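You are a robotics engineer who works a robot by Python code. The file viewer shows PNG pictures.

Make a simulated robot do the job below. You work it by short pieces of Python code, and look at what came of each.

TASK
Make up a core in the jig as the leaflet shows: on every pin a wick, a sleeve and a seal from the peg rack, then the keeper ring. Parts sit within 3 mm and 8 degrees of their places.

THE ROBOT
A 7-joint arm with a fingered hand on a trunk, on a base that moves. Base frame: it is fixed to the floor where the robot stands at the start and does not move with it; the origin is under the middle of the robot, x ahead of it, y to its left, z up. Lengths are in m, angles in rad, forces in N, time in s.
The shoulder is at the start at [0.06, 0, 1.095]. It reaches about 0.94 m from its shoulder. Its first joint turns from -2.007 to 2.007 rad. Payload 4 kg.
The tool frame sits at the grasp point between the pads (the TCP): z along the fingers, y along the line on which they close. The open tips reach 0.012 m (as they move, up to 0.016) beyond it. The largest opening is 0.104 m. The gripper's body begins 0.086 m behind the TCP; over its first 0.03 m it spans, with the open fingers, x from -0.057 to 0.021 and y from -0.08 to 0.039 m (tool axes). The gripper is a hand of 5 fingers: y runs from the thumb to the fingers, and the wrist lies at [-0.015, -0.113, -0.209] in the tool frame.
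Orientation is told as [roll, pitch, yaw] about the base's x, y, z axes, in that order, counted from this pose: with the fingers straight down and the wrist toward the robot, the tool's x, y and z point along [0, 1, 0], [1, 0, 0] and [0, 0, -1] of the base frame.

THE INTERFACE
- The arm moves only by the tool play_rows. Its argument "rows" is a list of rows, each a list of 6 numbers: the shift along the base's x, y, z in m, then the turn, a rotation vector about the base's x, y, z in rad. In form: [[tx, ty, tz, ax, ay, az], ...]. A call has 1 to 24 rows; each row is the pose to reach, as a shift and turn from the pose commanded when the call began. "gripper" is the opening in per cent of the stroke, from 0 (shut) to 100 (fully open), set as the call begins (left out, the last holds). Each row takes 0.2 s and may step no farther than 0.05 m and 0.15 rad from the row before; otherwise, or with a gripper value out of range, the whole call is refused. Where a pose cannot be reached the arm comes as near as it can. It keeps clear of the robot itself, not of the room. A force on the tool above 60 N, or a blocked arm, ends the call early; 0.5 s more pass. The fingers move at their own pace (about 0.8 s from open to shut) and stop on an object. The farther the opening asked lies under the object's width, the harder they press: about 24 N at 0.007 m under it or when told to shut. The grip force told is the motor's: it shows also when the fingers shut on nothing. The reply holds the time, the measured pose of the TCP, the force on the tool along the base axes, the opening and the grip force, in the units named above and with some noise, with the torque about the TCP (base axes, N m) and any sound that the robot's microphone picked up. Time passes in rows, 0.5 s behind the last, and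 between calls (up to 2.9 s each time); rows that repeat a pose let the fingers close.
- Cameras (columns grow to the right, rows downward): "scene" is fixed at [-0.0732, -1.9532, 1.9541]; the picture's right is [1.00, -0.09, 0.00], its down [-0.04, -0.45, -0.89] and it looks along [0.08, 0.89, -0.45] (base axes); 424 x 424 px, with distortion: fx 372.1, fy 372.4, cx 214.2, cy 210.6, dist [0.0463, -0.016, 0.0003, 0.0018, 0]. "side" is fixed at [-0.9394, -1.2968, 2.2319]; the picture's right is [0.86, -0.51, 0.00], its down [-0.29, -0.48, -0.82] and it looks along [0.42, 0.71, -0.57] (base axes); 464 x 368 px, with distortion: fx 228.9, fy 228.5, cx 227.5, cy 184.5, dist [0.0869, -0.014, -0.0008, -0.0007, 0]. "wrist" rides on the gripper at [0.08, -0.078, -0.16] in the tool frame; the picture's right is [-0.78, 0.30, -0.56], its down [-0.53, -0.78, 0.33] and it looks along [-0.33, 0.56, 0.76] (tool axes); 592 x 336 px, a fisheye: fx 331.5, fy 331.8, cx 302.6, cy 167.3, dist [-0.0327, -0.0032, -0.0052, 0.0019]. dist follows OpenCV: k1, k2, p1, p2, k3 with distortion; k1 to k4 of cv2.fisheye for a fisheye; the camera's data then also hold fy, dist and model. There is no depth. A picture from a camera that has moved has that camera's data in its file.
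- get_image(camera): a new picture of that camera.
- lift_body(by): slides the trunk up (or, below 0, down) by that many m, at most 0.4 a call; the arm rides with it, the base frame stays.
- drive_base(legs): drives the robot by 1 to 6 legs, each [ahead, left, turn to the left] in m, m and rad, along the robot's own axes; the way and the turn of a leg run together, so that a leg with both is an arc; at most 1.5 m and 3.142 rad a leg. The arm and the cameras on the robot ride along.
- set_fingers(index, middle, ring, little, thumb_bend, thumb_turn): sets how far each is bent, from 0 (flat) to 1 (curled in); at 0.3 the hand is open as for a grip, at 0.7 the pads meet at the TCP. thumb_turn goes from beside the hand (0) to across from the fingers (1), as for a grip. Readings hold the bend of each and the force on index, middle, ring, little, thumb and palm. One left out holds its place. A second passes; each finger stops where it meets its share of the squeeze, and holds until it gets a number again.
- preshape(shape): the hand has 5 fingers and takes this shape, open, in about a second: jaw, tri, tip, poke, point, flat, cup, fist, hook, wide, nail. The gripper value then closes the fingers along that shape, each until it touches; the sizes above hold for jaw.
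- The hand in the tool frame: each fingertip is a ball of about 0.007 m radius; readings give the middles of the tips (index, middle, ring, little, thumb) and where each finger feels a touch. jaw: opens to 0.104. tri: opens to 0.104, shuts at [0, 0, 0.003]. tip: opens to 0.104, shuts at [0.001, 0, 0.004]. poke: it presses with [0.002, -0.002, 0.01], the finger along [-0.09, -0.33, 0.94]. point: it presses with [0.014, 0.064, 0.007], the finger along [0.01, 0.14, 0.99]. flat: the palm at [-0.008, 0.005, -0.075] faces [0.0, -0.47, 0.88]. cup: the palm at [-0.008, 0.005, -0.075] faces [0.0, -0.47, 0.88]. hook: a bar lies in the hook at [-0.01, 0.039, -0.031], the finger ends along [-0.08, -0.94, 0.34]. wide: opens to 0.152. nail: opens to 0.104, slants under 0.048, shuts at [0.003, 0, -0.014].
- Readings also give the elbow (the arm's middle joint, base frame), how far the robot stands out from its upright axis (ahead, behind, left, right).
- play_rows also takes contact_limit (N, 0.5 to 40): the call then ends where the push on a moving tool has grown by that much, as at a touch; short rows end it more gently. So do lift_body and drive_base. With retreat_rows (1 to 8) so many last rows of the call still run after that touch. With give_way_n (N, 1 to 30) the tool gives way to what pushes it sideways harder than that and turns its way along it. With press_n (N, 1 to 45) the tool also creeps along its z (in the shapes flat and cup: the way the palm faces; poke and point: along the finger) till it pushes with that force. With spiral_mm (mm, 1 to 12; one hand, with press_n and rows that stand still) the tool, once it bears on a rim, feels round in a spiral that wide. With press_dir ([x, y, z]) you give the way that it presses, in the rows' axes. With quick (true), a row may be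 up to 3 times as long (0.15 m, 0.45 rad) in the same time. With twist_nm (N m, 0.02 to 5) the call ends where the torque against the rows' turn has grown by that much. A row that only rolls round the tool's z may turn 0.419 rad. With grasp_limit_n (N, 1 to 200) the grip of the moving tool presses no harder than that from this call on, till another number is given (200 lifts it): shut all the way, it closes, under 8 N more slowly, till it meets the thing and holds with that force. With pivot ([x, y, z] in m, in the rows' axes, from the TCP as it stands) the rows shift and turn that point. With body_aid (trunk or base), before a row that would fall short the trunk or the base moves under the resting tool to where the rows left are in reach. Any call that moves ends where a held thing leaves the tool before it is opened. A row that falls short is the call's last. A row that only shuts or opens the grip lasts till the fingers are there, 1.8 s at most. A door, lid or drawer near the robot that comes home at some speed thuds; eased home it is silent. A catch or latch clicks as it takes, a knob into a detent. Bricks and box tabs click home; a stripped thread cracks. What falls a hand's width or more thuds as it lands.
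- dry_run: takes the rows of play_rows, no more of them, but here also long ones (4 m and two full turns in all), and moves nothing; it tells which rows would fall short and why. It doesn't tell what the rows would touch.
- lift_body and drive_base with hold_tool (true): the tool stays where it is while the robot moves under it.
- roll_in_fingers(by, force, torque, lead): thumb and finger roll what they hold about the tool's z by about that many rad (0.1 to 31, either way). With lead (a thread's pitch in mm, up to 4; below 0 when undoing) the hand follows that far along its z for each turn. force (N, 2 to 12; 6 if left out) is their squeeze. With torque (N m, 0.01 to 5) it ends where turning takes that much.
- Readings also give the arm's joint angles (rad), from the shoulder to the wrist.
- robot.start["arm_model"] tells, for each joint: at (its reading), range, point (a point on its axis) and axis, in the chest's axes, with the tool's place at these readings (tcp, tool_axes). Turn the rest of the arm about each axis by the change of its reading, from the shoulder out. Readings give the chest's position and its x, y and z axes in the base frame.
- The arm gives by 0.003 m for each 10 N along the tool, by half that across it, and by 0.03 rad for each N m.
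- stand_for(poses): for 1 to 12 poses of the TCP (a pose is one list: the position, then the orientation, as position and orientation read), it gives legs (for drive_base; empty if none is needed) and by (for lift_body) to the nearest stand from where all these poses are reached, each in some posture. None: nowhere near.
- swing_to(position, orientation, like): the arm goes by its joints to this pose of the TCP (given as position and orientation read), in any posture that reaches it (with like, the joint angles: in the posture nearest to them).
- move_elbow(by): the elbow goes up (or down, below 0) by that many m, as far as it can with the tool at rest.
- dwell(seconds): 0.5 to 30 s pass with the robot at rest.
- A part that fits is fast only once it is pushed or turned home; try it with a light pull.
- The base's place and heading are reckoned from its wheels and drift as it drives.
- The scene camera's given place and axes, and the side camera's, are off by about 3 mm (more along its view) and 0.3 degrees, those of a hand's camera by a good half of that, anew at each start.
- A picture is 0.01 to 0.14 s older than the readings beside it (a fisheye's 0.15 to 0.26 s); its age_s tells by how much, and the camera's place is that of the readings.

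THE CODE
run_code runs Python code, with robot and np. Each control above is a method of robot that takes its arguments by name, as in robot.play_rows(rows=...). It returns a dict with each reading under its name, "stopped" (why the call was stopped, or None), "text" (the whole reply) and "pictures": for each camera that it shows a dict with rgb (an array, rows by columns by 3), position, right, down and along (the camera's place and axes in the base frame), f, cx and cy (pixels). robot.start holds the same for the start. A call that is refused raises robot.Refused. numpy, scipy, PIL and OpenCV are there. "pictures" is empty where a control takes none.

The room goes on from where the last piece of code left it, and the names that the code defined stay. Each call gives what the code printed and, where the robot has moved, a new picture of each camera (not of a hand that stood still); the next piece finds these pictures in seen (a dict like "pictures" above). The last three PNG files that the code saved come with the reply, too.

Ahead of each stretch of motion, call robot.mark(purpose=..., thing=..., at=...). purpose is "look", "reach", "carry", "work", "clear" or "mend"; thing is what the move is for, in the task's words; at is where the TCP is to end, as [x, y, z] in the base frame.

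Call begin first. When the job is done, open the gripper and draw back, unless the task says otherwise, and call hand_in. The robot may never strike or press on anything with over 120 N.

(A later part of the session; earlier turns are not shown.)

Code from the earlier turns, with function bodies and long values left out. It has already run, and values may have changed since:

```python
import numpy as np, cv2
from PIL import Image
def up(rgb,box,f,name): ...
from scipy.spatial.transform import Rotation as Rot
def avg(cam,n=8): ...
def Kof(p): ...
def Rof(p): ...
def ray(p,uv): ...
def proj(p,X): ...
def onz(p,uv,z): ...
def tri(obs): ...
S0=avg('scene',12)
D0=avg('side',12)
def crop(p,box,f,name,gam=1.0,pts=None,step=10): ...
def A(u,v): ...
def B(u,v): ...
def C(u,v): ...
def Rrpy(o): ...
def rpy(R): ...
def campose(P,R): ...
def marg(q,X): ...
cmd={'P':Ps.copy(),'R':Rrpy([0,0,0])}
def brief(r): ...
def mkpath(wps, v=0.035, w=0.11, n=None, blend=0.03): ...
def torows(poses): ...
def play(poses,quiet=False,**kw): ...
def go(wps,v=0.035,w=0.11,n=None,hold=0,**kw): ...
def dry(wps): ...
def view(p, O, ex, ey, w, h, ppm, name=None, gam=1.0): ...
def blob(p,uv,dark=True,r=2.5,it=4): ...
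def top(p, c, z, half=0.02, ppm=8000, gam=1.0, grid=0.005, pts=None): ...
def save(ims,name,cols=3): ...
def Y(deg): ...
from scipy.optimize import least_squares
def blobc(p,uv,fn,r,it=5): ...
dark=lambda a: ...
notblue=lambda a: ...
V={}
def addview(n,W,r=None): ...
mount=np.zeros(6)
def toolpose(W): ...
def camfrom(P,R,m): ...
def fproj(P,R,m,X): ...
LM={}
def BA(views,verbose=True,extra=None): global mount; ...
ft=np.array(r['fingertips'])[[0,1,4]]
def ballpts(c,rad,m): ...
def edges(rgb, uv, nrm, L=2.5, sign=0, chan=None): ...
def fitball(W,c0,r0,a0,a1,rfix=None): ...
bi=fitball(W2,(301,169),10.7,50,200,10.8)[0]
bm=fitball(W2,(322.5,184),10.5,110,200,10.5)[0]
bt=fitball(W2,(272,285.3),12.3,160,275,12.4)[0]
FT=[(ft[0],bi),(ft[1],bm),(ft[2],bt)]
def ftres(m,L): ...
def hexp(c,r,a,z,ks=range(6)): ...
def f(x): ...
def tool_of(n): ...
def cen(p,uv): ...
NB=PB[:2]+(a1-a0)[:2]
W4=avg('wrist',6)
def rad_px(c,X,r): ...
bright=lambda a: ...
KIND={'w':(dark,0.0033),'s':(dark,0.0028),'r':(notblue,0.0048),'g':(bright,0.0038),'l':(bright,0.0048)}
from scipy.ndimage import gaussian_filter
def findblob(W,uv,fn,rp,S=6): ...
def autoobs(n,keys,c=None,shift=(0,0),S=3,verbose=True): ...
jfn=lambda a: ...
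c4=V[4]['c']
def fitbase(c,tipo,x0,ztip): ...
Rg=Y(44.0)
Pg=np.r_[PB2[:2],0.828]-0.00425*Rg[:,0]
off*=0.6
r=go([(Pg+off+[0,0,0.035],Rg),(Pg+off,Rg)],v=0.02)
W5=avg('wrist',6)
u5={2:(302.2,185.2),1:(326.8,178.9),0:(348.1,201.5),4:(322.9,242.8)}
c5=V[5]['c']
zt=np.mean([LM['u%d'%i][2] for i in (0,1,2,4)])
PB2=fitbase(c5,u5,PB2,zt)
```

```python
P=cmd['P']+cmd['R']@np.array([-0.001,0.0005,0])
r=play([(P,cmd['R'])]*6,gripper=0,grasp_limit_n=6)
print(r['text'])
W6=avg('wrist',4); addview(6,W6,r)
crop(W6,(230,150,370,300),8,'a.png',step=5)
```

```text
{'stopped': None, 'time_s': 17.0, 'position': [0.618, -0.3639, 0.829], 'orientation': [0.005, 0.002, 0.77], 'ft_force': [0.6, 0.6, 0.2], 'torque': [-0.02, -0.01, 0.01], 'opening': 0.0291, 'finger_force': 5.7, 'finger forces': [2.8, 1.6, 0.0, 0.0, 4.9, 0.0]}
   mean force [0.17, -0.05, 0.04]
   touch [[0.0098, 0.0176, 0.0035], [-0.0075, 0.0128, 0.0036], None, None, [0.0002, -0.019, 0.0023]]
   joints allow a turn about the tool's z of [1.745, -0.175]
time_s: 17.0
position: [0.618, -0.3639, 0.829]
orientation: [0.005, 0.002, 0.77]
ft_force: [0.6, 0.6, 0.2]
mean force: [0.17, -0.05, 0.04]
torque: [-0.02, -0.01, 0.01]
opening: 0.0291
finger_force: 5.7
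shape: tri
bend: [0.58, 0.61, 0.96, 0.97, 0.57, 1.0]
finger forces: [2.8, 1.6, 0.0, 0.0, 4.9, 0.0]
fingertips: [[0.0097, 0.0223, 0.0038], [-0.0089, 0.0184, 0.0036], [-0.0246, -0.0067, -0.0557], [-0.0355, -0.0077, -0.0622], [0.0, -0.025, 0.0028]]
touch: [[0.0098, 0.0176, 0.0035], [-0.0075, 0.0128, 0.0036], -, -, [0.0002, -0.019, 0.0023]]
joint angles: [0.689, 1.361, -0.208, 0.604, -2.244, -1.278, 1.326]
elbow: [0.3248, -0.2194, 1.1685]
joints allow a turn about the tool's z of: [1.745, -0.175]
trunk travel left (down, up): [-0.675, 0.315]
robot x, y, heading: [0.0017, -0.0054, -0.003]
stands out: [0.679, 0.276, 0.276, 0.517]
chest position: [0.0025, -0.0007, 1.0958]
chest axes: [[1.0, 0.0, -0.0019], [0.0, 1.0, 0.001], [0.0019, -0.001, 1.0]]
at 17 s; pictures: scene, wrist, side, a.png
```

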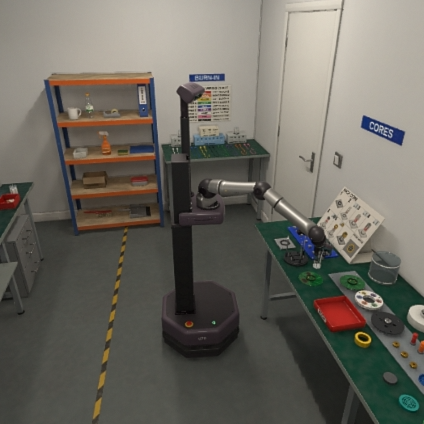

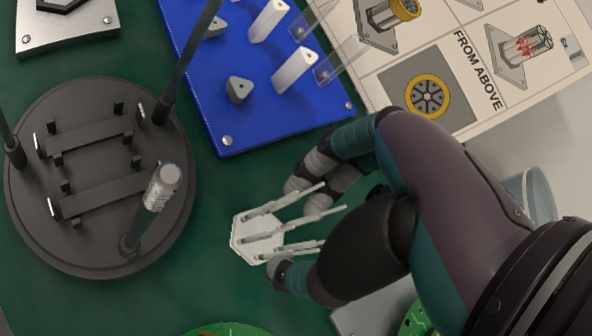

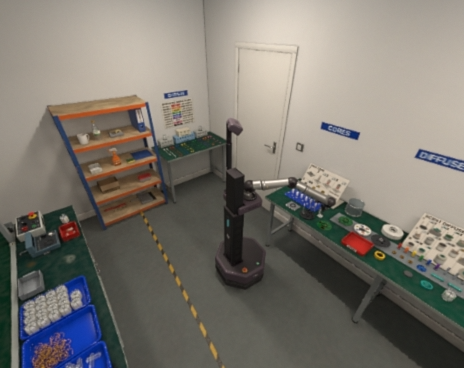

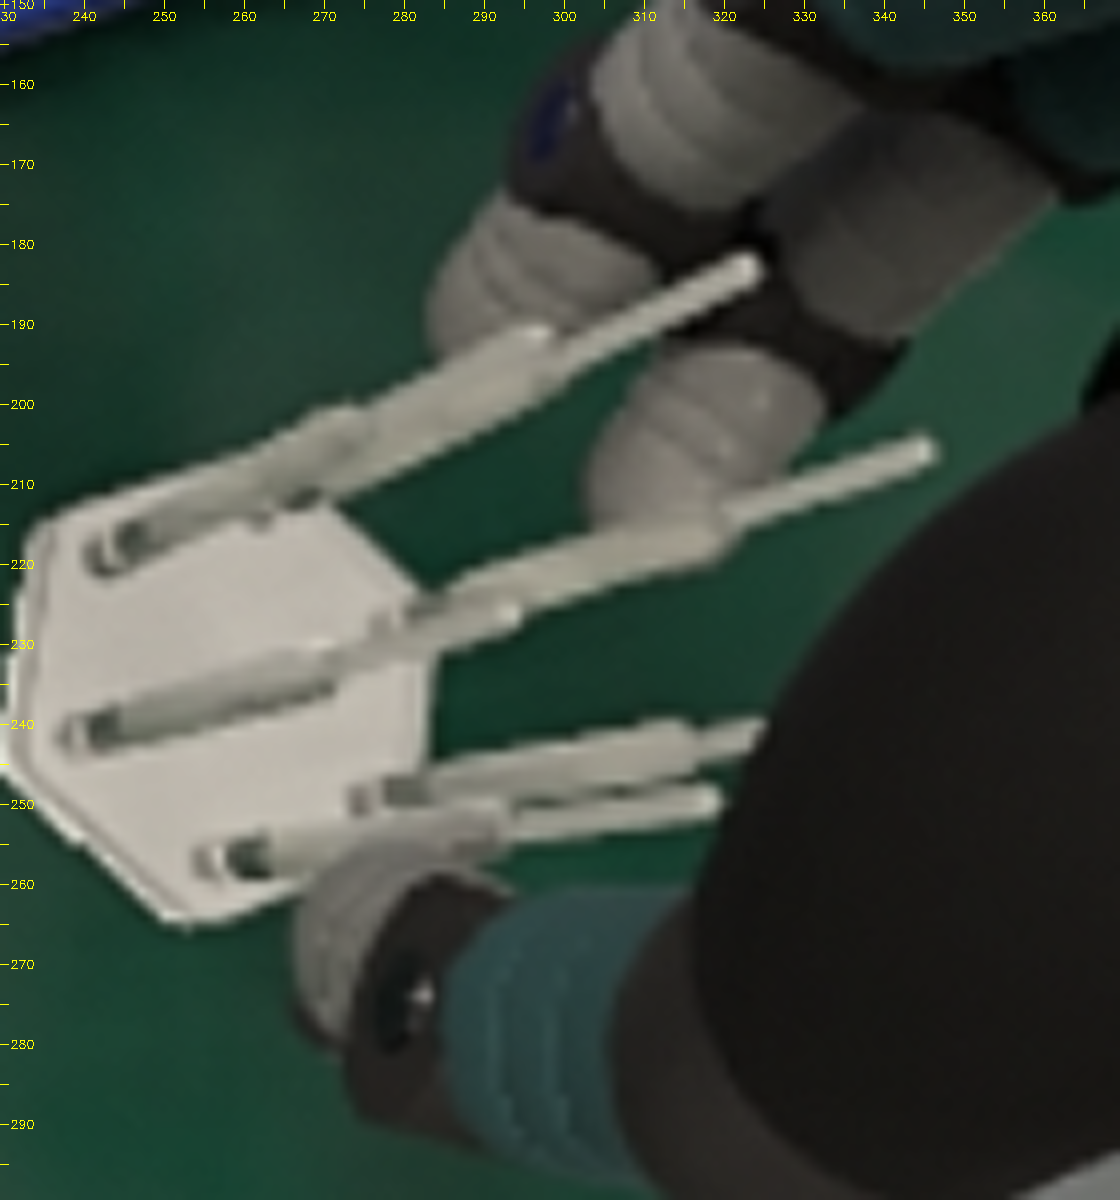

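```python
J=onz(V[0]['c'],(187.7,65.0),0.792)[0];print(J)
Rj=Y(22); Pj=np.r_[J[:2],0.87]-0.0045*Rj[:,0]
P0=cmd['P'].copy()
wp=[(P0+[0.002,0.002,0.06],None),([0.626,-0.33,0.94],Y(40)),([0.625,-0.25,0.95],Y(32)),([0.57,-0.17,0.93],Y(24)),(Pj+[0.008,-0.004,0.025],Rj),(Pj,Rj)]
dry(wp)
robot.mark(purpose='carry',thing='pin base',at=[float(Pj[0]),float(Pj[1]),0.838])
r=go(wp,v=0.03)
print(r['fingertips'],r.get('touch'),r['joint angles'])
W7=avg('wrist',6); addview(7,W7,r)
c7=camfrom(*toolpose(W7),mount)
crop(W7,(130,140,370,336),6,'a.png',step=5,pts=proj(c7,list(LM.values())))
crop(W7,(0,0,592,200),2.6,'b.png',pts=proj(c7,list(LM.values())),step=10)
```

```text
[ 0.4994 -0.1336  0.792 ]
Traceback (most recent call last):
  File "code22", line 6, in <module>
    dry(wp)
    ~~~^^^^
  File "code5", line 43, in dry
    r=robot.dry_run(rows=torows([(np.array(P,float),R) for P,R in wps])); print(r['text'])
                         ~~~~~~^^^^^^^^^^^^^^^^^^^^^^^^^^^^^^^^^^^^^^^^
  File "code5", line 27, in torows
    return [[float(x) for x in np.r_[P-cmd['P'],Rot.from_matrix(R@cmd['R'].T).as_rotvec()]] for P,R in poses]
                                                                ~^~~~~~~~~~~
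ValueError: matmul: Input operand 0 does not have enough dimensions (has 0, gufunc core with signature (n?,k),(k,m?)->(n?,m?) requires 1)
at 17 s; pictures: none, as the robot has not moved
```

```python
def dry(wps):
    ps=[];R=cmd['R']
    for P,R_ in wps:
        R=R if R_ is None else R_; ps.append((np.array(P,float),R))
    t=robot.dry_run(rows=torows(ps))['text']; ok=t.startswith('every row is in reach'); print(t.split('\n')[0] if ok else t); return ok
assert dry(wp)
robot.mark(purpose='carry',thing='pin base',at=[float(Pj[0]),float(Pj[1]),0.838])
r=go(wp,v=0.03)
print(r['fingertips'],r.get('touch'),r['joint angles'])
W7=avg('wrist',6); addview(7,W7,r)
c7=camfrom(*toolpose(W7),mount)
crop(W7,(130,140,370,336),6,'a.png',step=5,pts=proj(c7,list(LM.values())))
crop(W7,(0,0,592,200),2.6,'b.png',pts=proj(c7,list(LM.values())),step=10)
```

```text
every row is in reach
{'stopped': 'stopped in row 15: the held thing left the tool; the commanded pose is now the measured one', 'time_s': 20.3, 'position': [0.5289, -0.1509, 0.9071], 'orientation': [0.003, -0.002, 0.398], 'ft_force': [0.3, 0.3, -0.5], 'torque': [0.01, 0.03, -0.01], 'opening': 0.0114, 'finger_force': 0.1, 'finger forces': [0.0, 0.0, 0.1, 0.0, 0.1, 0.1]}
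   joints allow a turn about the tool's z of [4.189, -5.236]
   heard thud
   stopped in row 15 the held thing left the tool; the commanded pose is now the measured one
[[0.009, 0.0128, 0.0039], [-0.0088, 0.0106, 0.0037], [-0.0257, -0.0064, -0.0549], [-0.0356, -0.0093, -0.0617], [-0.0011, -0.0147, 0.0032]] None [0.394, 0.606, -0.154, 1.838, -1.936, -0.625, 1.248]
at 21 s; pictures: scene, wrist, side, a.png, b.png
```

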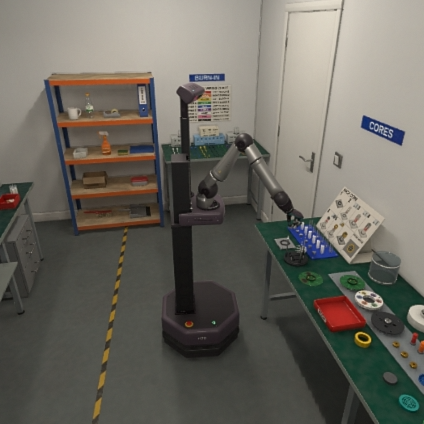

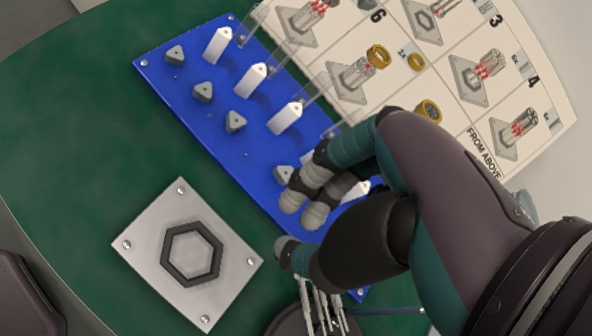

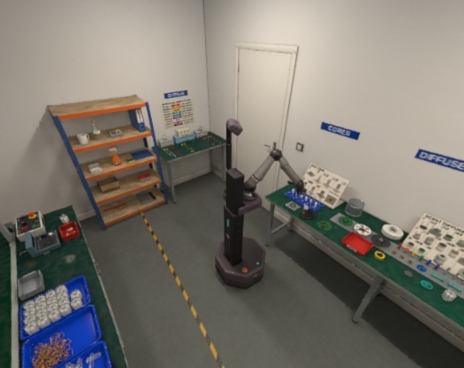

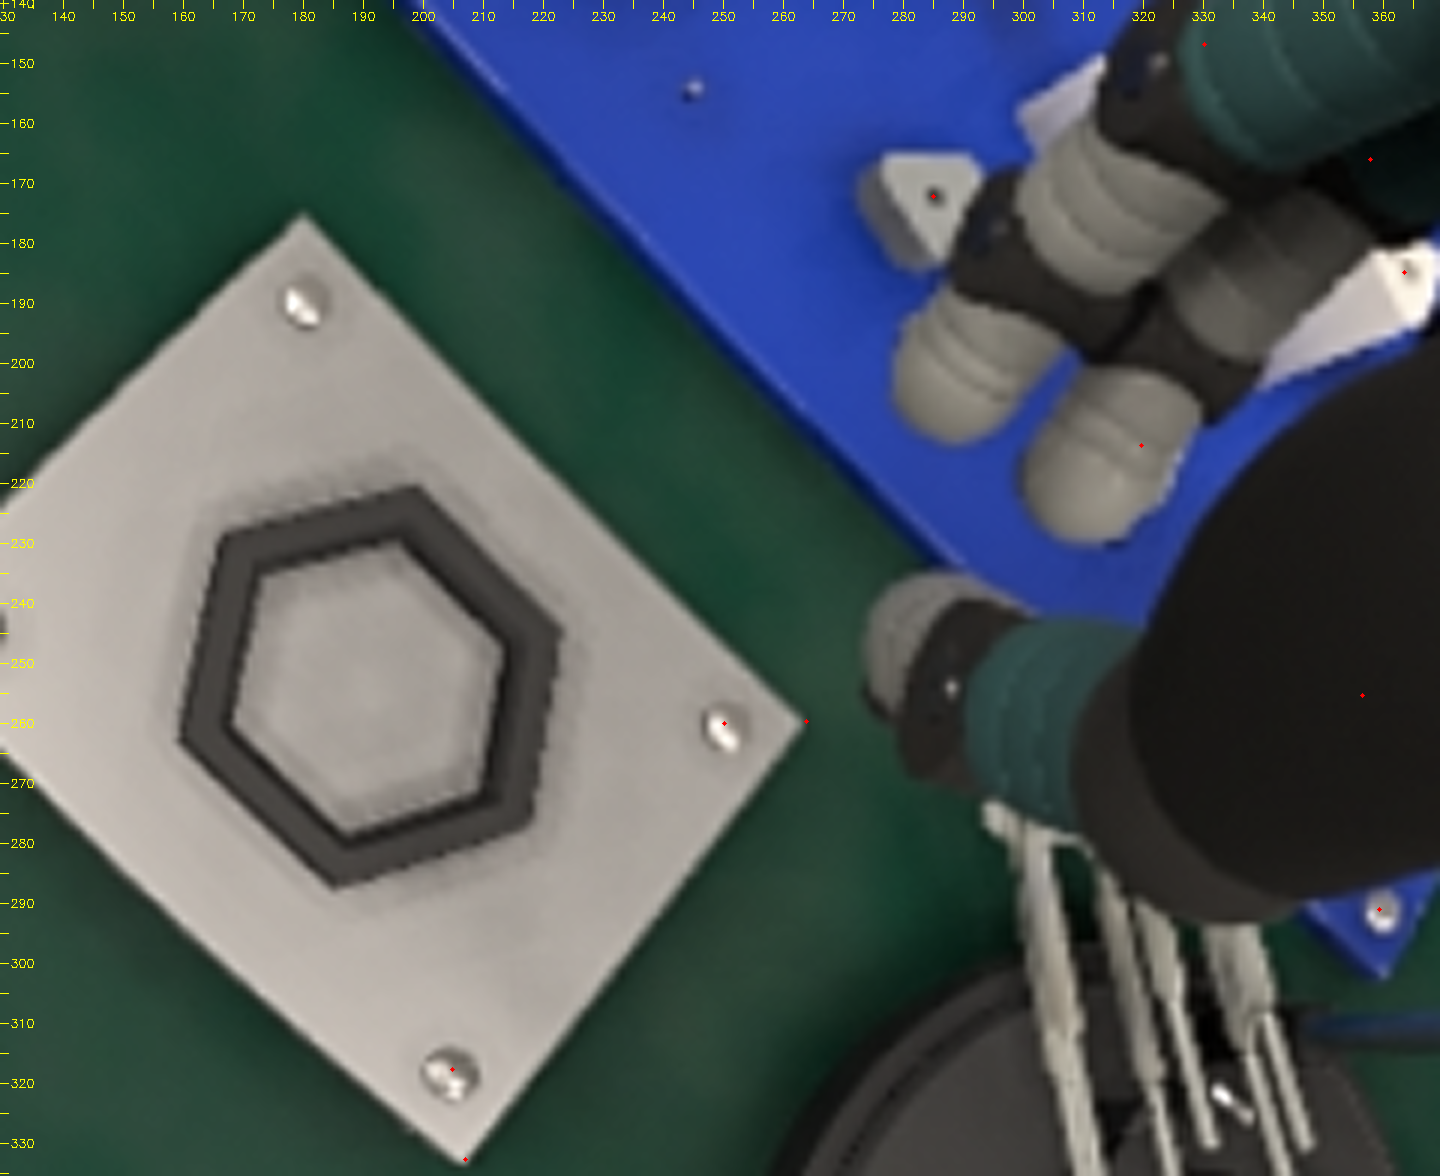

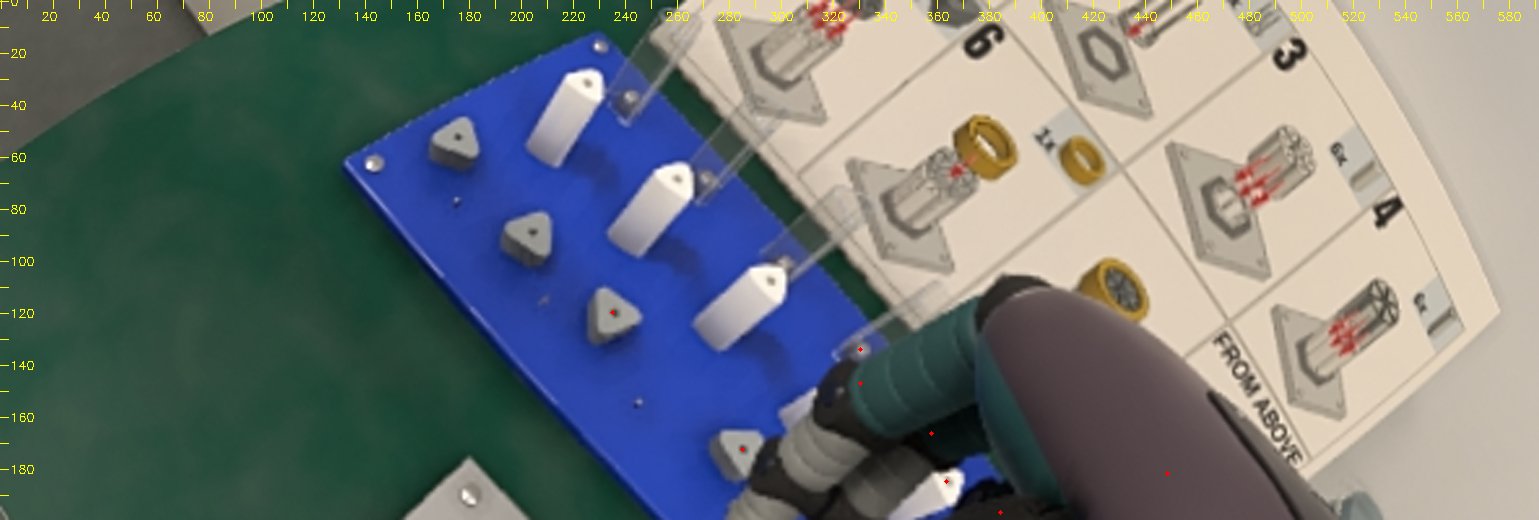

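```python
S7=avg('scene',12); D7=avg('side',12)
a=crop(S0,(275,222,335,275),13,None,gam=0.8); b=crop(S7,(275,222,335,275),13,None,gam=0.8)
Image.fromarray(np.hstack([a,b])).save('a.png')
crop(W7,(255,255,440,336),8,'b.png',step=5,gam=0.8)
a=crop(D0,(285,190,335,225),14,None); b=crop(D7,(285,190,335,225),14,None)
Image.fromarray(np.hstack([a,b])).save('c.png')
print(r['text'])
```

```text
time_s: 20.3
position: [0.5289, -0.1509, 0.9071]
orientation: [0.003, -0.002, 0.398]
ft_force: [0.3, 0.3, -0.5]
torque: [0.01, 0.03, -0.01]
opening: 0.0114
finger_force: 0.1
shape: tri
bend: [0.65, 0.67, 0.95, 0.96, 0.65, 1.0]
finger forces: [0.0, 0.0, 0.1, 0.0, 0.1, 0.1]
fingertips: [[0.009, 0.0128, 0.0039], [-0.0088, 0.0106, 0.0037], [-0.0257, -0.0064, -0.0549], [-0.0356, -0.0093, -0.0617], [-0.0011, -0.0147, 0.0032]]
joint angles: [0.394, 0.606, -0.154, 1.838, -1.936, -0.625, 1.248]
elbow: [0.2432, -0.0744, 1.3835]
joints allow a turn about the tool's z of: [4.189, -5.236]
trunk travel left (down, up): [-0.675, 0.315]
robot x, y, heading: [0.0017, -0.0054, -0.003]
stands out: [0.583, 0.276, 0.276, 0.276]
chest position: [0.0006, 0.0005, 1.0951]
chest axes: [[1.0, 0.0, -0.0017], [0.0, 1.0, 0.0], [0.0017, 0.0, 1.0]]
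heard: thud
stopped in row 15: the held thing left the tool; the commanded pose is now the measured one
at 21 s; pictures: a.png, b.png, c.png
```

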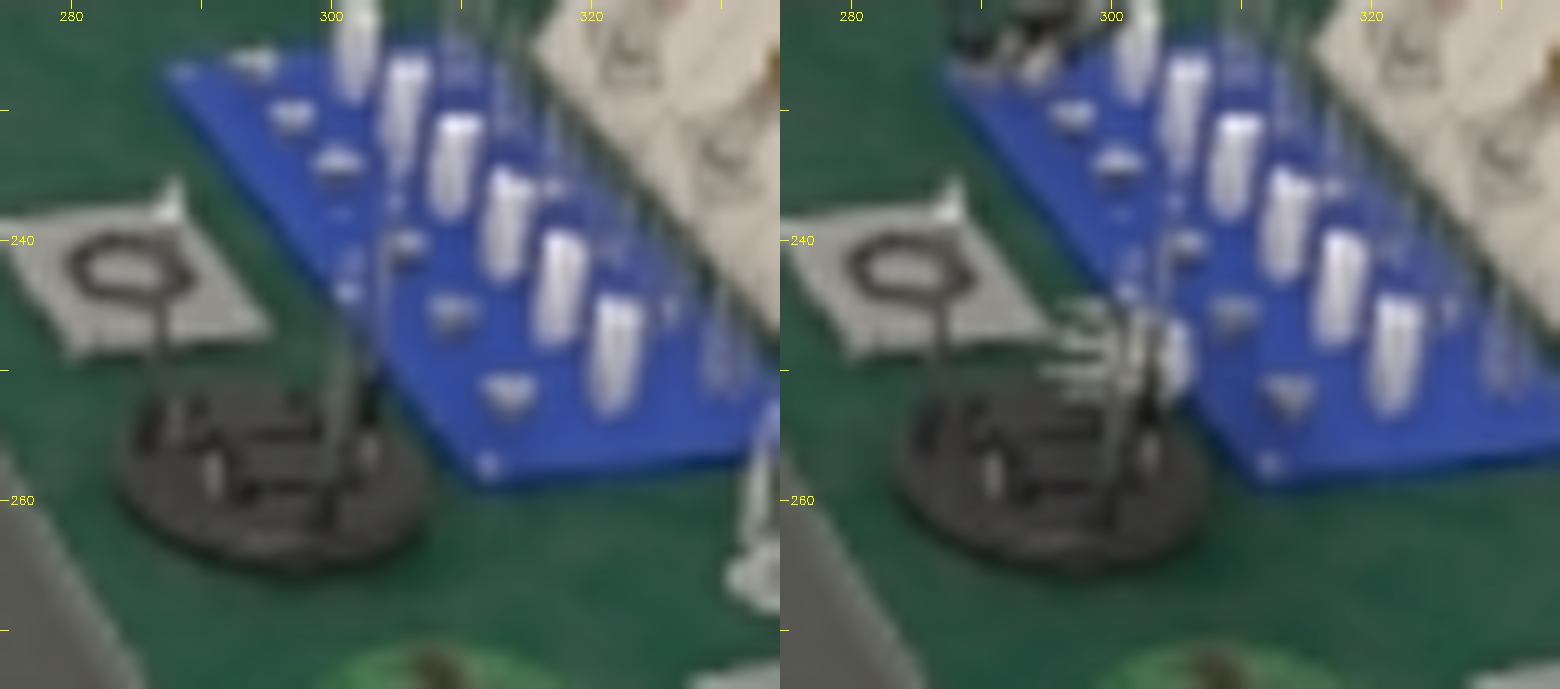

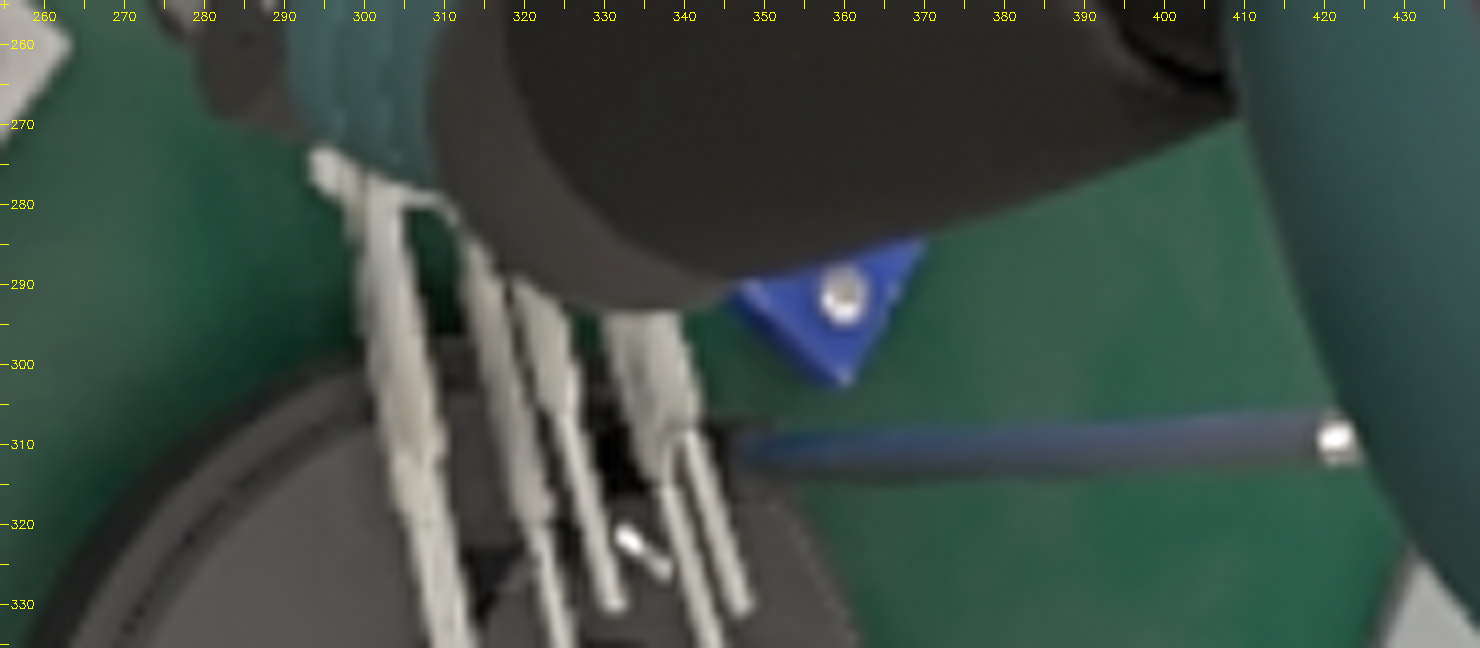

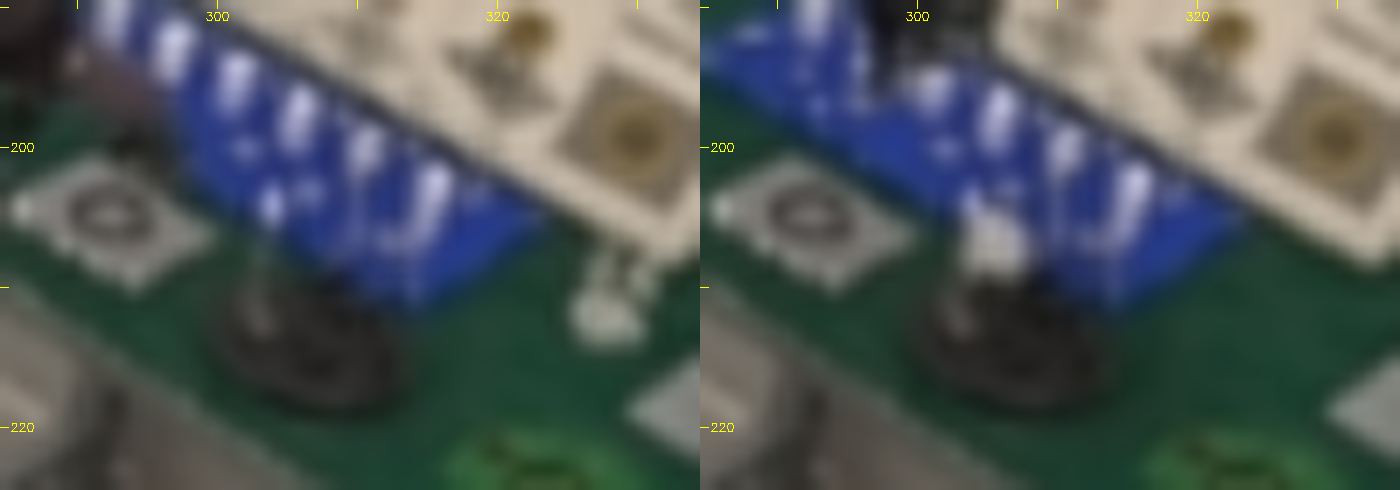

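```python
c1=V[1]['c']
for k,z in(('s0',.798),('s1',.798),('w0',.831),('w1',.831),('w2',.831),('g0',.791),('g1',.791),('g2',.791),('rBL',.7868)): LM[k]=onz(c1,V[1]['obs'][k],z)[0]
autoobs(7,['s0','s1','s2','s3','w0','w1','w2','w5','g0','g2','rBL','rFR'],S=4)
V[7]['obs'].update(jBR=np.array([250.3,260.7]),jc1=np.array([263.7,259.9]),jFR=np.array([204.4,318.6]),jc2=np.array([206.8,333.6]),jc0=np.array([179.8,174.6]),jBL=np.array([180.1,189.6]),jc3=np.array([110.8,243.8]))
V[0]['obs'].update(jc0=np.array([169.7,31.2]),jBL=np.array([171.4,38.2]),jc3=np.array([140.4,71.0]))
V[4]['obs'].update(jc0=np.array([9.3,50.3]),jBL=np.array([4.3,60.7]))
V[4]['obs']['jc0']=V[4]['obs']['jc0']
del V[4]['obs']['jc0'],V[4]['obs']['jBL']
ft7=np.array(r['fingertips'])[[0,1,4]]
b7=[fitball(W7,(288.5,202.5),11,30,200),fitball(W7,(310.5,219.5),11,50,220),fitball(W7,(285.5,247),12,160,280)]; print(b7, fproj(np.zeros(3),np.eye(3),mount,ft7))
FT+= [(ft7[i],b7[i][0]) for i in range(3)]
BA([0,1,2,3,4,5,7],extra=ftres); print(ftres(mount,None)*0.4)
print({k:np.round(v,4) for k,v in LM.items()})
c7=V[7]['c']
save([top(c7,[0.4994,-0.1336],z,0.035,11000) for z in (0.788,0.792)],'a.png',2)
c5=V[5]['c']
save([top(c5,PB2[:2],z,0.028,9000,pts=hexp(PB2[:2],PB2[3],PB2[2],z)) for z in(0.7865,0.784,0.7815)],'b.png',3)
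```

```text
s0 [ 0.3 -0.1]; s1 [0.3 0. ]; s2 [1.  0.3]; s3 [0.4 0. ]; w0 [ 0.2 -0.4]; w1 [ 0.4 -0.1]; w2 [ 0.7 -0. ]; w5 [-1.9 -2.8]; g0 [ 0.3 -0.3]; g2 [-2.3  4.4]; rBL [-0.1  0.1]; rFR [0.5 0.1]; 
[(array([289.4861, 201.8863]), np.float64(11.076178554067667), np.float64(0.51)), (array([311.3619, 219.2641]), np.float64(10.67190876700458), np.float64(0.47)), (array([285.0127, 246.3838]), np.float64(11.334912962065783), np.float64(0.23))] [[288.4934 200.9312]
 [310.1311 218.0158]
 [287.7207 248.3823]]
0 [-1.3 -0.4  0.1 -2.1 -0.6 -1.6] {'w5': [0.1, 0.1], 'w4': [-0.0, -0.3], 's5': [-0.1, 0.2], 's4': [-0.1, 0.1], 's3': [0.1, -0.2], 'rFR': [0.2, 0.1], 'lc': [-0.0, -0.1], 'gs1': [0.4, 0.1], 't0': [-0.1, -0.1], 't1': [0.3, 0.1], 't2': [-0.2, -0.1], 't3': [-0.2, -0.1], 'jBR': [0.2, -0.1], 'jc1': [-0.2, 0.2], 'jFR': [-0.1, -0.2], 'jc2': [-0.0, 0.2], 'jc0': [-0.4, -0.1], 'jBL': [0.1, 0.0], 'jc3': [0.2, 0.1]}
1 [-0.3 -1.5 -0.8  0.7  0.3 -0.7] {'w0': [-0.1, -0.1], 's0': [-0.0, -0.0], 'w1': [-0.0, -0.0], 's1': [-0.0, -0.0], 'w2': [-0.0, -0.0], 's2': [0.4, 0.1], 'w3': [0.0, -0.0], 's3': [0.2, 0.0], 'w4': [0.1, 0.2], 's4': [0.0, -0.0], 'w5': [-0.0, 0.2], 's5': [0.0, 0.1], 'rBL': [0.0, 0.1], 'lc': [0.0, 0.1], 'gs2': [-0.1, -0.0], 'g0': [-0.1, -0.1], 'g2': [0.1, 3.9], 'g3': [-0.1, -0.3], 'g4': [-0.3, -0.2], 'g5': [-0.5, -0.4], 't0': [0.2, 0.0], 't1': [0.1, 0.0]}
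2 [0.3 0.7 0.7 0.2 3.1 0.5] {'w4': [-0.0, -0.1], 'w5': [-0.1, -0.1], 's4': [-0.1, 0.0], 's5': [-0.0, -0.1], 'rBR': [0.1, 0.0], 'rFR': [0.1, 0.1], 'lc': [0.0, 0.2], 'gs1': [-0.1, -0.0], 'gs2': [0.1, 0.0], 'g3': [0.0, 0.1], 'g4': [-0.2, -0.0], 'g5': [0.1, -0.1], 't0': [-0.0, -0.0], 't1': [-0.1, -0.1], 't2': [0.1, 0.0], 't3': [0.1, 0.0]}
3 [-0.6  0.1  1.5 -1.9  0.4  0.6] {'w5': [-0.2, -0.2], 's5': [0.0, 0.1], 'rBR': [0.1, -0.0], 'lc': [0.1, -0.2], 'g5': [0.0, 0.2], 'g4': [0.0, 0.2], 'gs2': [-0.1, 0.0]}
4 [ 3.4 -0.   0.2  1.2 -0.7  1.3] {'s2': [0.0, -0.2], 's3': [0.0, -0.0], 's4': [0.1, -0.0], 's5': [-0.0, 0.0], 'w3': [-0.0, 0.0], 'w4': [0.1, 0.1], 'w5': [-0.1, 0.0], 'rBR': [0.0, -0.2], 'rFR': [0.2, -0.2], 'lc': [-0.1, -0.1], 'g3': [-0.0, 0.1], 'g4': [0.2, -0.1], 'g5': [-0.2, 0.3], 'jBR': [-0.0, 0.0], 'jc1': [-0.0, 0.2], 'u1': [-0.3, -0.0], 'u0': [0.0, 0.0], 'u4': [0.1, 0.0], 'u2': [0.0, 0.0]}
5 [ 0.2  0.8 -0.6  1.4  3.8 -1.6] {'s5': [0.2, -0.0], 'w4': [-0.0, -0.1], 'w5': [-0.1, 0.2], 'rFR': [-0.0, -0.1], 'lc': [-0.2, 0.0], 'g4': [0.2, 0.3], 'g5': [0.2, -0.1], 'rBR': [-0.3, -0.1], 'jBR': [-0.2, 0.1], 'jc1': [0.3, -0.2], 'jFR': [-0.2, 0.1], 'jc2': [0.0, -0.1], 'u2': [-0.0, -0.0], 'u1': [0.2, 0.1], 'u0': [-0.0, -0.0], 'u4': [-0.1, -0.0]}
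7 [ 0.1  0.  -0.7  0.1 -2.  -1.7] {'s0': [-0.0, 0.0], 's1': [-0.0, 0.0], 's2': [-0.2, 0.0], 's3': [-0.2, 0.0], 'w0': [-0.0, 0.1], 'w1': [-0.0, 0.0], 'w2': [-0.0, 0.0], 'w5': [1.7, 2.5], 'g0': [-0.0, 0.1], 'g2': [0.1, -0.7], 'rBL': [0.0, -0.1], 'rFR': [-0.3, -0.1], 'jBR': [0.0, -0.2], 'jc1': [-0.0, 0.0], 'jFR': [0.2, -0.1], 'jc2': [0.1, -0.0], 'jc0': [0.1, 0.1], 'jBL': [-0.1, -0.0], 'jc3': [-0.1, -0.1]}
mount [ 2.18 -1.21 -0.9   6.82  4.65  4.26] cost 180.42380114721703
[-0.2581 -0.1726 -1.0154  0.1062  1.9714  0.4368 -0.6344 -0.7691 -0.941  -1.0927  3.0498  2.0644]
{'g3': array([ 0.7198, -0.1335,  0.7921]), 'g4': array([ 0.7272, -0.1867,  0.7908]), 'g5': array([ 0.7333, -0.241 ,  0.7918]), 'gs1': array([ 0.7887, -0.4513,  0.7852]), 'gs2': array([ 0.6581, -0.4683,  0.7843]), 'lc': array([ 0.8182, -0.2923,  0.8376]), 'rBR': array([ 0.7529, -0.2742,  0.7865]), 'rFR': array([ 0.6132, -0.2914,  0.7876]), 's3': array([ 0.6244, -0.1327,  0.7992]), 's4': array([ 0.6278, -0.1892,  0.7986]), 's5': array([ 0.6329, -0.254 ,  0.7985]), 't0': array([ 0.7197, -0.3584,  0.8582]), 't1': array([ 0.7276, -0.3744,  0.8576]), 't2': array([ 0.7172, -0.3886,  0.8586]), 't3': array([ 0.6998, -0.3875,  0.8582]), 'w4': array([ 0.6728, -0.1939,  0.8314]), 'w5': array([ 0.6794, -0.2475,  0.8313]), 's2': array([ 0.6147, -0.0605,  0.7993]), 'w3': array([ 0.6664, -0.1399,  0.831 ]), 'jBR': array([ 0.5382, -0.1742,  0.7892]), 'jc1': array([ 0.549 , -0.1829,  0.7893]), 'jFR': array([ 0.4686, -0.1827,  0.7893]), 'jc2': array([ 0.4606, -0.1939,  0.7883]), 'u0': array([ 0.6326, -0.3617,  0.8586]), 'u1': array([ 0.6241, -0.3464,  0.8585]), 'u2': array([ 0.6059, -0.346 ,  0.8597]), 'u4': array([ 0.6054, -0.3765,  0.8597]), 's0': array([0.6019, 0.0343, 0.8024]), 's1': array([ 0.6052, -0.0167,  0.8011]), 'w0':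 array([0.6451, 0.0196, 0.8334]), 'w1': array([ 0.6516, -0.0338,  0.8335]), 'w2': array([ 0.6575, -0.0873,  0.8341]), 'g0': array([0.6983, 0.0259, 0.7946]), 'g1': array([ 0.7075, -0.0267,  0.791 ]), 'g2': array([ 0.7073, -0.0822,  0.7913]), 'rBL': array([0.7098, 0.0622, 0.7885]), 'jBL': array([ 0.5284, -0.084 ,  0.7864]), 'jc0': array([ 0.5364, -0.0732,  0.7881]), 'jc3': array([ 0.4474, -0.0849,  0.7878])}
at 21 s; pictures: a.png, b.png
```

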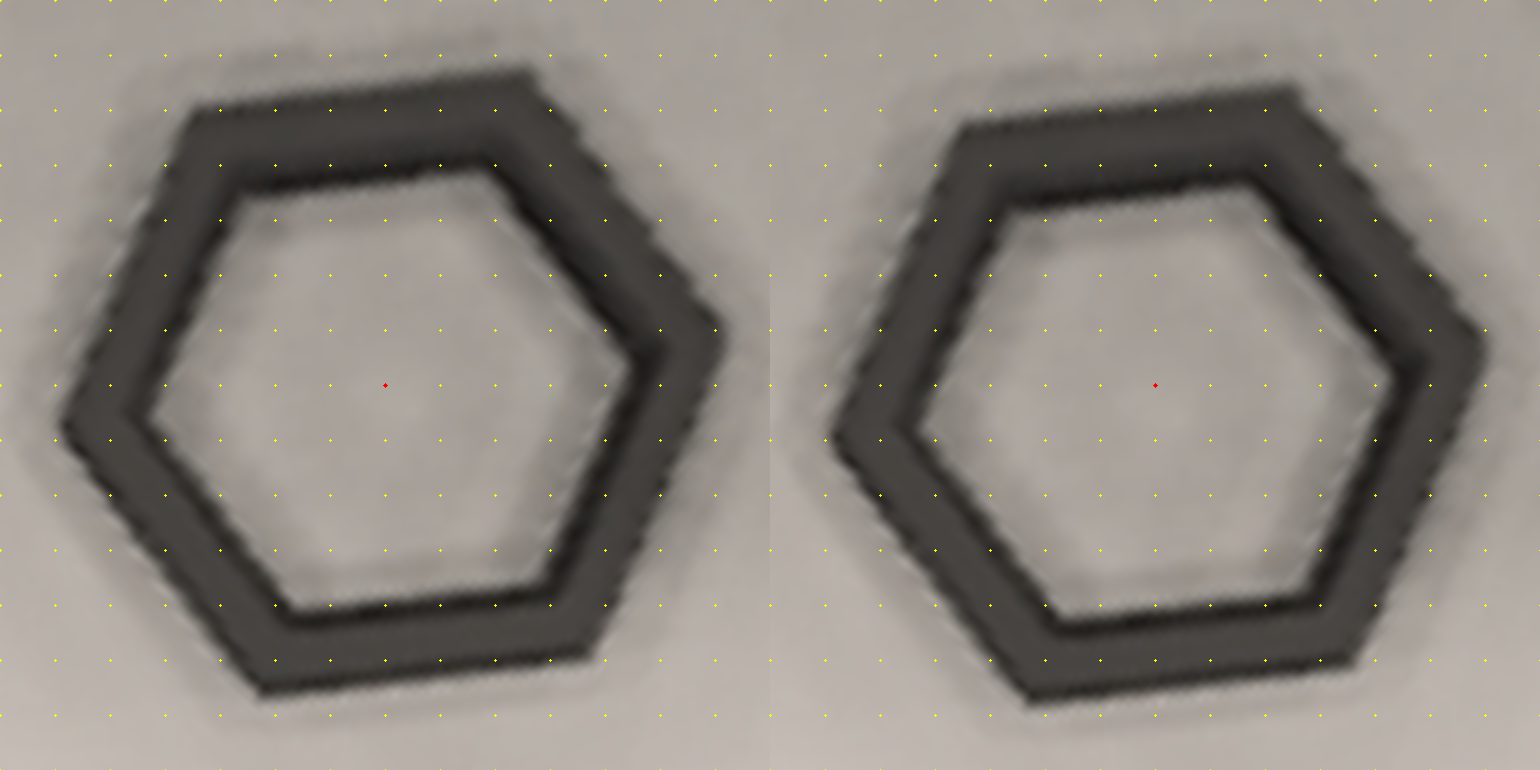

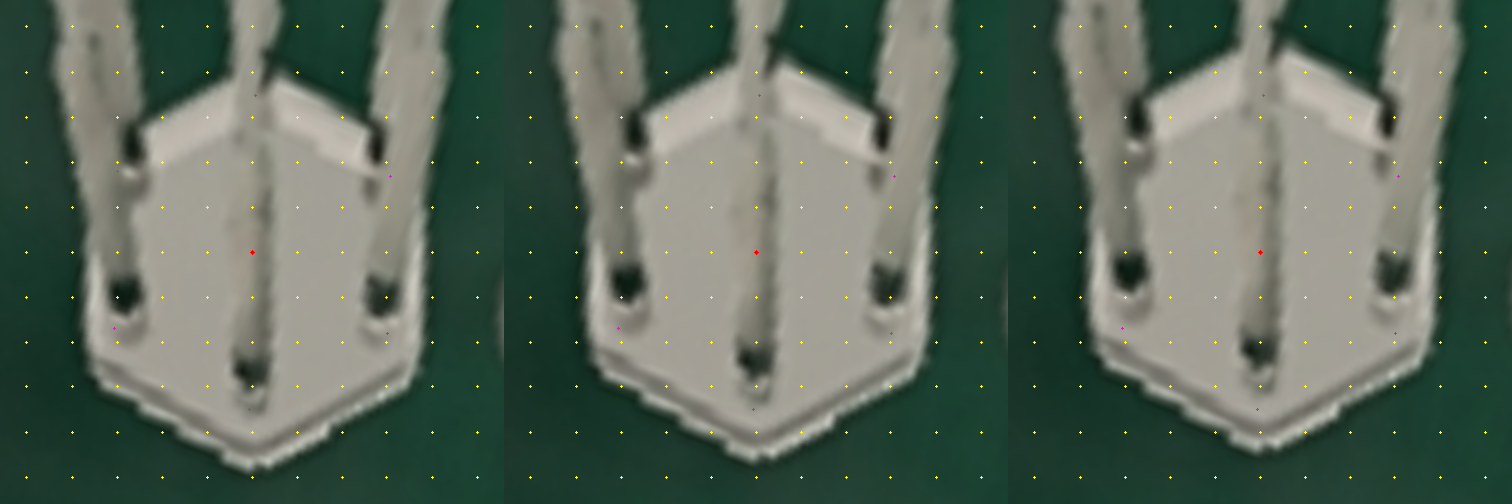

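```python
del V[7]['obs']['w5'],V[7]['obs']['g2']
FT=[(ft[0],bi,.3),(ft[1],bm,.5),(ft[2],bt,1.5),(ft7[0],fitball(W7,(288.5,202.5),11,40,190,10.9)[0],.3),(ft7[1],fitball(W7,(310.5,219.5),11,60,210,10.7)[0],.3),(ft7[2],fitball(W7,(285.5,247),12,170,270,11.9)[0],1.5)]
def ftres(m,L):
    res=[(fproj(np.zeros(3),np.eye(3),m,c)[0]-uv)/sg for c,uv,sg in FT]
    if L:
        for grp in (['s%d'%i for i in range(6)],['w%d'%i for i in range(6)],['g%d'%i for i in range(6)],['rBR','rFR','rBL','rFL'],['jc0','jc1','jc2','jc3'],['jBR','jFR','jBL','jFL'],['t0','t1','t2','t3','u0','u1','u2','u4']):
            z=np.array([L[k][2] for k in grp if k in L])
            if len(z)>1: res.append((z-z.mean())/0.0002)
    return np.concatenate(res)
BA([0,1,2,3,4,5,7],extra=ftres,verbose=False); print([np.round(fproj(np.zeros(3),np.eye(3),mount,c)[0]-uv,1) for c,uv,sg in FT])
for n in V:
    if 'P' in V[n]: print(n,np.round((V[n]['P']-toolpose(V[n]['W'])[0])*1e3,1),np.round((V[n]['P']-V[n]['cmd'][0])*1e3,1),np.round((V[n]['P']-V[n]['r']['position'])*1e3,1) if V[n]['r'] else None)
print({k:np.round(v,4) for k,v in LM.items()})
c7=V[7]['c']
# pin base model: origin at plate bottom centre
HT=0.080; RP=0.0174
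def basemodel():
    segs=[]
    for k in range(6):
        d=np.array([np.cos(k*np.pi/3),np.sin(k*np.pi/3),0]); d2=np.array([np.cos((k+1)*np.pi/3),np.sin((k+1)*np.pi/3),0]); z=np.array([0,0,1.])
        segs+=[(RP*d+0.005*z,RP*d+(HT-0.0274)*z,0.0018),(RP*d+(HT-0.0274)*z,RP*d+HT*z,0.001),(0.0205*d+0.0015*z,0.0205*d2+0.0015*z,0.0015),(0.0205*d+0.004*z,0.0205*d2+0.004*z,0.0015)]
    return segs
BM=basemodel()
def render(c,Pb,Rb,box,ss=3):
    x0,y0,x1,y1=box; im=np.zeros(((y1-y0)*ss,(x1-x0)*ss),np.uint8)
    A_=np.array([s_[0] for s_ in BM])@Rb.T+Pb; B_=np.array([s_[1] for s_ in BM])@Rb.T+Pb
    ua=(proj(c,A_)-[x0,y0]+.5)*ss-.5; ub=(proj(c,B_)-[x0,y0]+.5)*ss-.5
    for i,s_ in enumerate(BM):
        w=s_[2]/np.linalg.norm(A_[i]-c['position'])*c['f']*ss; d=ub[i]-ua[i]; d/=np.linalg.norm(d)+1e-9; n_=np.array([-d[1],d[0]])*w
        cv2.fillConvexPoly(im,np.round(np.array([ua[i]+n_,ub[i]+n_,ub[i]-n_,ua[i]-n_])*16).astype(np.int32),255,cv2.LINE_AA,4)
    cv2.fillConvexPoly(im,np.round(ua[2::4]*16).astype(np.int32),255,cv2.LINE_AA,4)
    return cv2.resize(im,(x1-x0,y1-y0),interpolation=cv2.INTER_AREA)/255.
def Rbase(az,el,roll): return (Rot.from_euler('z',az)*Rot.from_euler('y',np.pi/2-el)*Rot.from_euler('z',roll)).as_matrix()
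box=(280,265,360,336)
g=W7['rgb'][265:336,280:360].astype(float); tg=np.clip((g[...,0]-95)/70,0,1)
occ=np.zeros((336,592),np.uint8); cv2.fillPoly(occ,[np.array([(270,260),(292,271),(309,279),(318,290),(332,295),(346,292),(372,300),(372,250)])],1); cv2.circle(occ,(335,323),4,1,-1)
wt=1-occ[265:336,280:360]
# scene camera offset from the map
sc=dict(S7); 
dS=np.mean([np.array(uv)-proj(S0,X)[0] for uv,X in [((334.5,265.8),[0.7093,-0.3723,0.782]),((316.7,265.2),[0.615,-0.3616,0.782]),((312,257.2),LM['rFR'])]],0); print('dS',dS)
sc['cx']+=dS[0]; sc['cy']+=dS[1]
boxs=(288,238,314,260); ds=(S7['rgb'].astype(float)-S0['rgb'])[238:260,288:314,0]; ts=np.clip(ds/130,0,1)
def cost(x,sg=1.0):
    Rb=Rbase(*x[3:]); a=render(c7,x[:3],Rb,box); b=gaussian_filter(render(sc,x[:3],Rb,boxs,8),0.5)
    return (gaussian_filter((a-tg)*wt,sg)**2).sum()+2*(gaussian_filter(b-ts,0.8)**2).sum()
from scipy.optimize import minimize
res=[]
for roll in (0,0.26,0.52,0.78):
  for el in (0.1,0.3):
    x0=np.array([0.595,-0.235,0.80,np.radians(195),el,roll]); scl=np.array([.003]*3+[.08]*3)
    for sg in (2.5,0.7):
        so=minimize(lambda y:cost(x0+y*scl,sg),np.zeros(6),method='Nelder-Mead',options=dict(initial_simplex=np.vstack([np.zeros(6),np.eye(6)]),maxfev=500,xatol=.02,fatol=.02)); x0=x0+so.x*scl
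    res.append((so.fun,x0)); print(round(so.fun,1),x0[:3],np.degrees(x0[3:]))
xb=min(res,key=lambda t:t[0])[1]
def bpts(Pb,Rb): return np.array([p for s_ in BM for p in s_[:2]])@Rb.T+Pb
Rb=Rbase(*xb[3:])
crop(W7,(270,245,370,336),10,'a.png',step=5,pts=proj(c7,bpts(xb[:3],Rb)))
crop(S7,(285,235,320,265),25,'b.png',step=5,pts=proj(sc,bpts(xb[:3],Rb)))
```

```text
mount [ 1.74 -0.03  0.77  6.62  4.73 -0.27] cost 82.46271601955506
[array([0.1, 0.1]), array([-0.4,  0.4]), array([2.7, 2.2]), array([-0.1, -0.3]), array([-0.3, -0.3]), array([3.3, 2.8])]
0 [-1.3  0.2  0.1] [-435.8   99.7  107.7] None
1 [-0.8 -2.1 -1.4] [-161.7  111.4  136.2] None
2 [-0.1  0.7  0.6] [-2.8  0.6  0.9] [-1.3  1.7  0.8]
3 [-0.6  0.4  1.6] [-1.8  0.5 -0.9] [ 0.5  0.7 -0.4]
4 [ 3.4 -0.2  0.2] [-1.3 -0.4 -1.5] [-0.4  0.   0.1]
5 [ 0.3  0.2 -0.6] [-2.1 -0.1 -0.1] [-0.4  0.7 -1.7]
7 [ 1.  -0.  -0.4] [-0.6 -0.1  0.1] [-0.6 -0.1  0.1]
{'g3': array([ 0.722 , -0.1336,  0.7906]), 'g4': array([ 0.7285, -0.1873,  0.7904]), 'g5': array([ 0.7347, -0.2413,  0.7906]), 'gs1': array([ 0.7894, -0.4516,  0.7835]), 'gs2': array([ 0.6588, -0.4678,  0.7827]), 'lc': array([ 0.8193, -0.293 ,  0.8365]), 'rBR': array([ 0.754 , -0.2746,  0.7856]), 'rFR': array([ 0.6148, -0.2912,  0.7857]), 's3': array([ 0.6267, -0.1324,  0.7975]), 's4': array([ 0.6296, -0.1893,  0.7975]), 's5': array([ 0.6343, -0.2541,  0.7974]), 't0': array([ 0.7206, -0.3587,  0.8568]), 't1': array([ 0.728 , -0.3744,  0.8567]), 't2': array([ 0.718 , -0.389 ,  0.8568]), 't3': array([ 0.7005, -0.3876,  0.8568]), 'w4': array([ 0.6743, -0.1942,  0.8304]), 'w5': array([ 0.6807, -0.2479,  0.8305]), 's2': array([ 0.6172, -0.06  ,  0.7975]), 'w3': array([ 0.668 , -0.1403,  0.8304]), 'jBR': array([ 0.5401, -0.1737,  0.7877]), 'jc1': array([ 0.551 , -0.1823,  0.7875]),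 'jFR': array([ 0.4705, -0.182 ,  0.7877]), 'jc2': array([ 0.4623, -0.1933,  0.7871]), 'u0': array([ 0.6339, -0.3618,  0.8567]), 'u1': array([ 0.6253, -0.3465,  0.8567]), 'u2': array([ 0.6078, -0.346 ,  0.8569]), 'u4': array([ 0.6071, -0.3766,  0.8569]), 's0': array([0.6066, 0.037 , 0.7975]), 's1': array([ 0.609 , -0.0154,  0.7975]), 'w0': array([0.6491, 0.021 , 0.8304]), 'w1': array([ 0.6554, -0.0329,  0.8304]), 'w2': array([ 0.6617, -0.0867,  0.8304]), 'g0': array([0.7034, 0.0278, 0.7905]), 'g1': array([ 0.7075, -0.0267,  0.791 ]), 'g2': array([ 0.7073, -0.0822,  0.7913]), 'rBL': array([0.714 , 0.0637, 0.7857]), 'jBL': array([ 0.5294, -0.0837,  0.7876]), 'jc0': array([ 0.5382, -0.0727,  0.7873]), 'jc3': array([ 0.4492, -0.0843,  0.7873])}
dS [ 1.6671 -0.9092]
347.4 [ 0.5883 -0.2175  0.7879] [205.3432  34.3649  14.8764]
223.6 [ 0.5899 -0.2163  0.7938] [217.1937  25.8339 -11.6167]
238.6 [ 0.5913 -0.2249  0.7862] [206.2539  35.4958  -6.6678]
452.1 [ 0.6087 -0.2236  0.7969] [189.5106  24.2689  21.8076]
242.4 [ 0.5881 -0.2145  0.8002] [215.7535  26.0624  41.975 ]
234.3 [ 0.589  -0.2213  0.7929] [208.5515  33.739   46.1449]
233.4 [ 0.589  -0.2203  0.7944] [208.6868  33.0089  45.818 ]
233.9 [ 0.588  -0.222   0.7936] [207.1568  34.7775  46.6166]
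at 21 s; pictures: a.png, b.png
```

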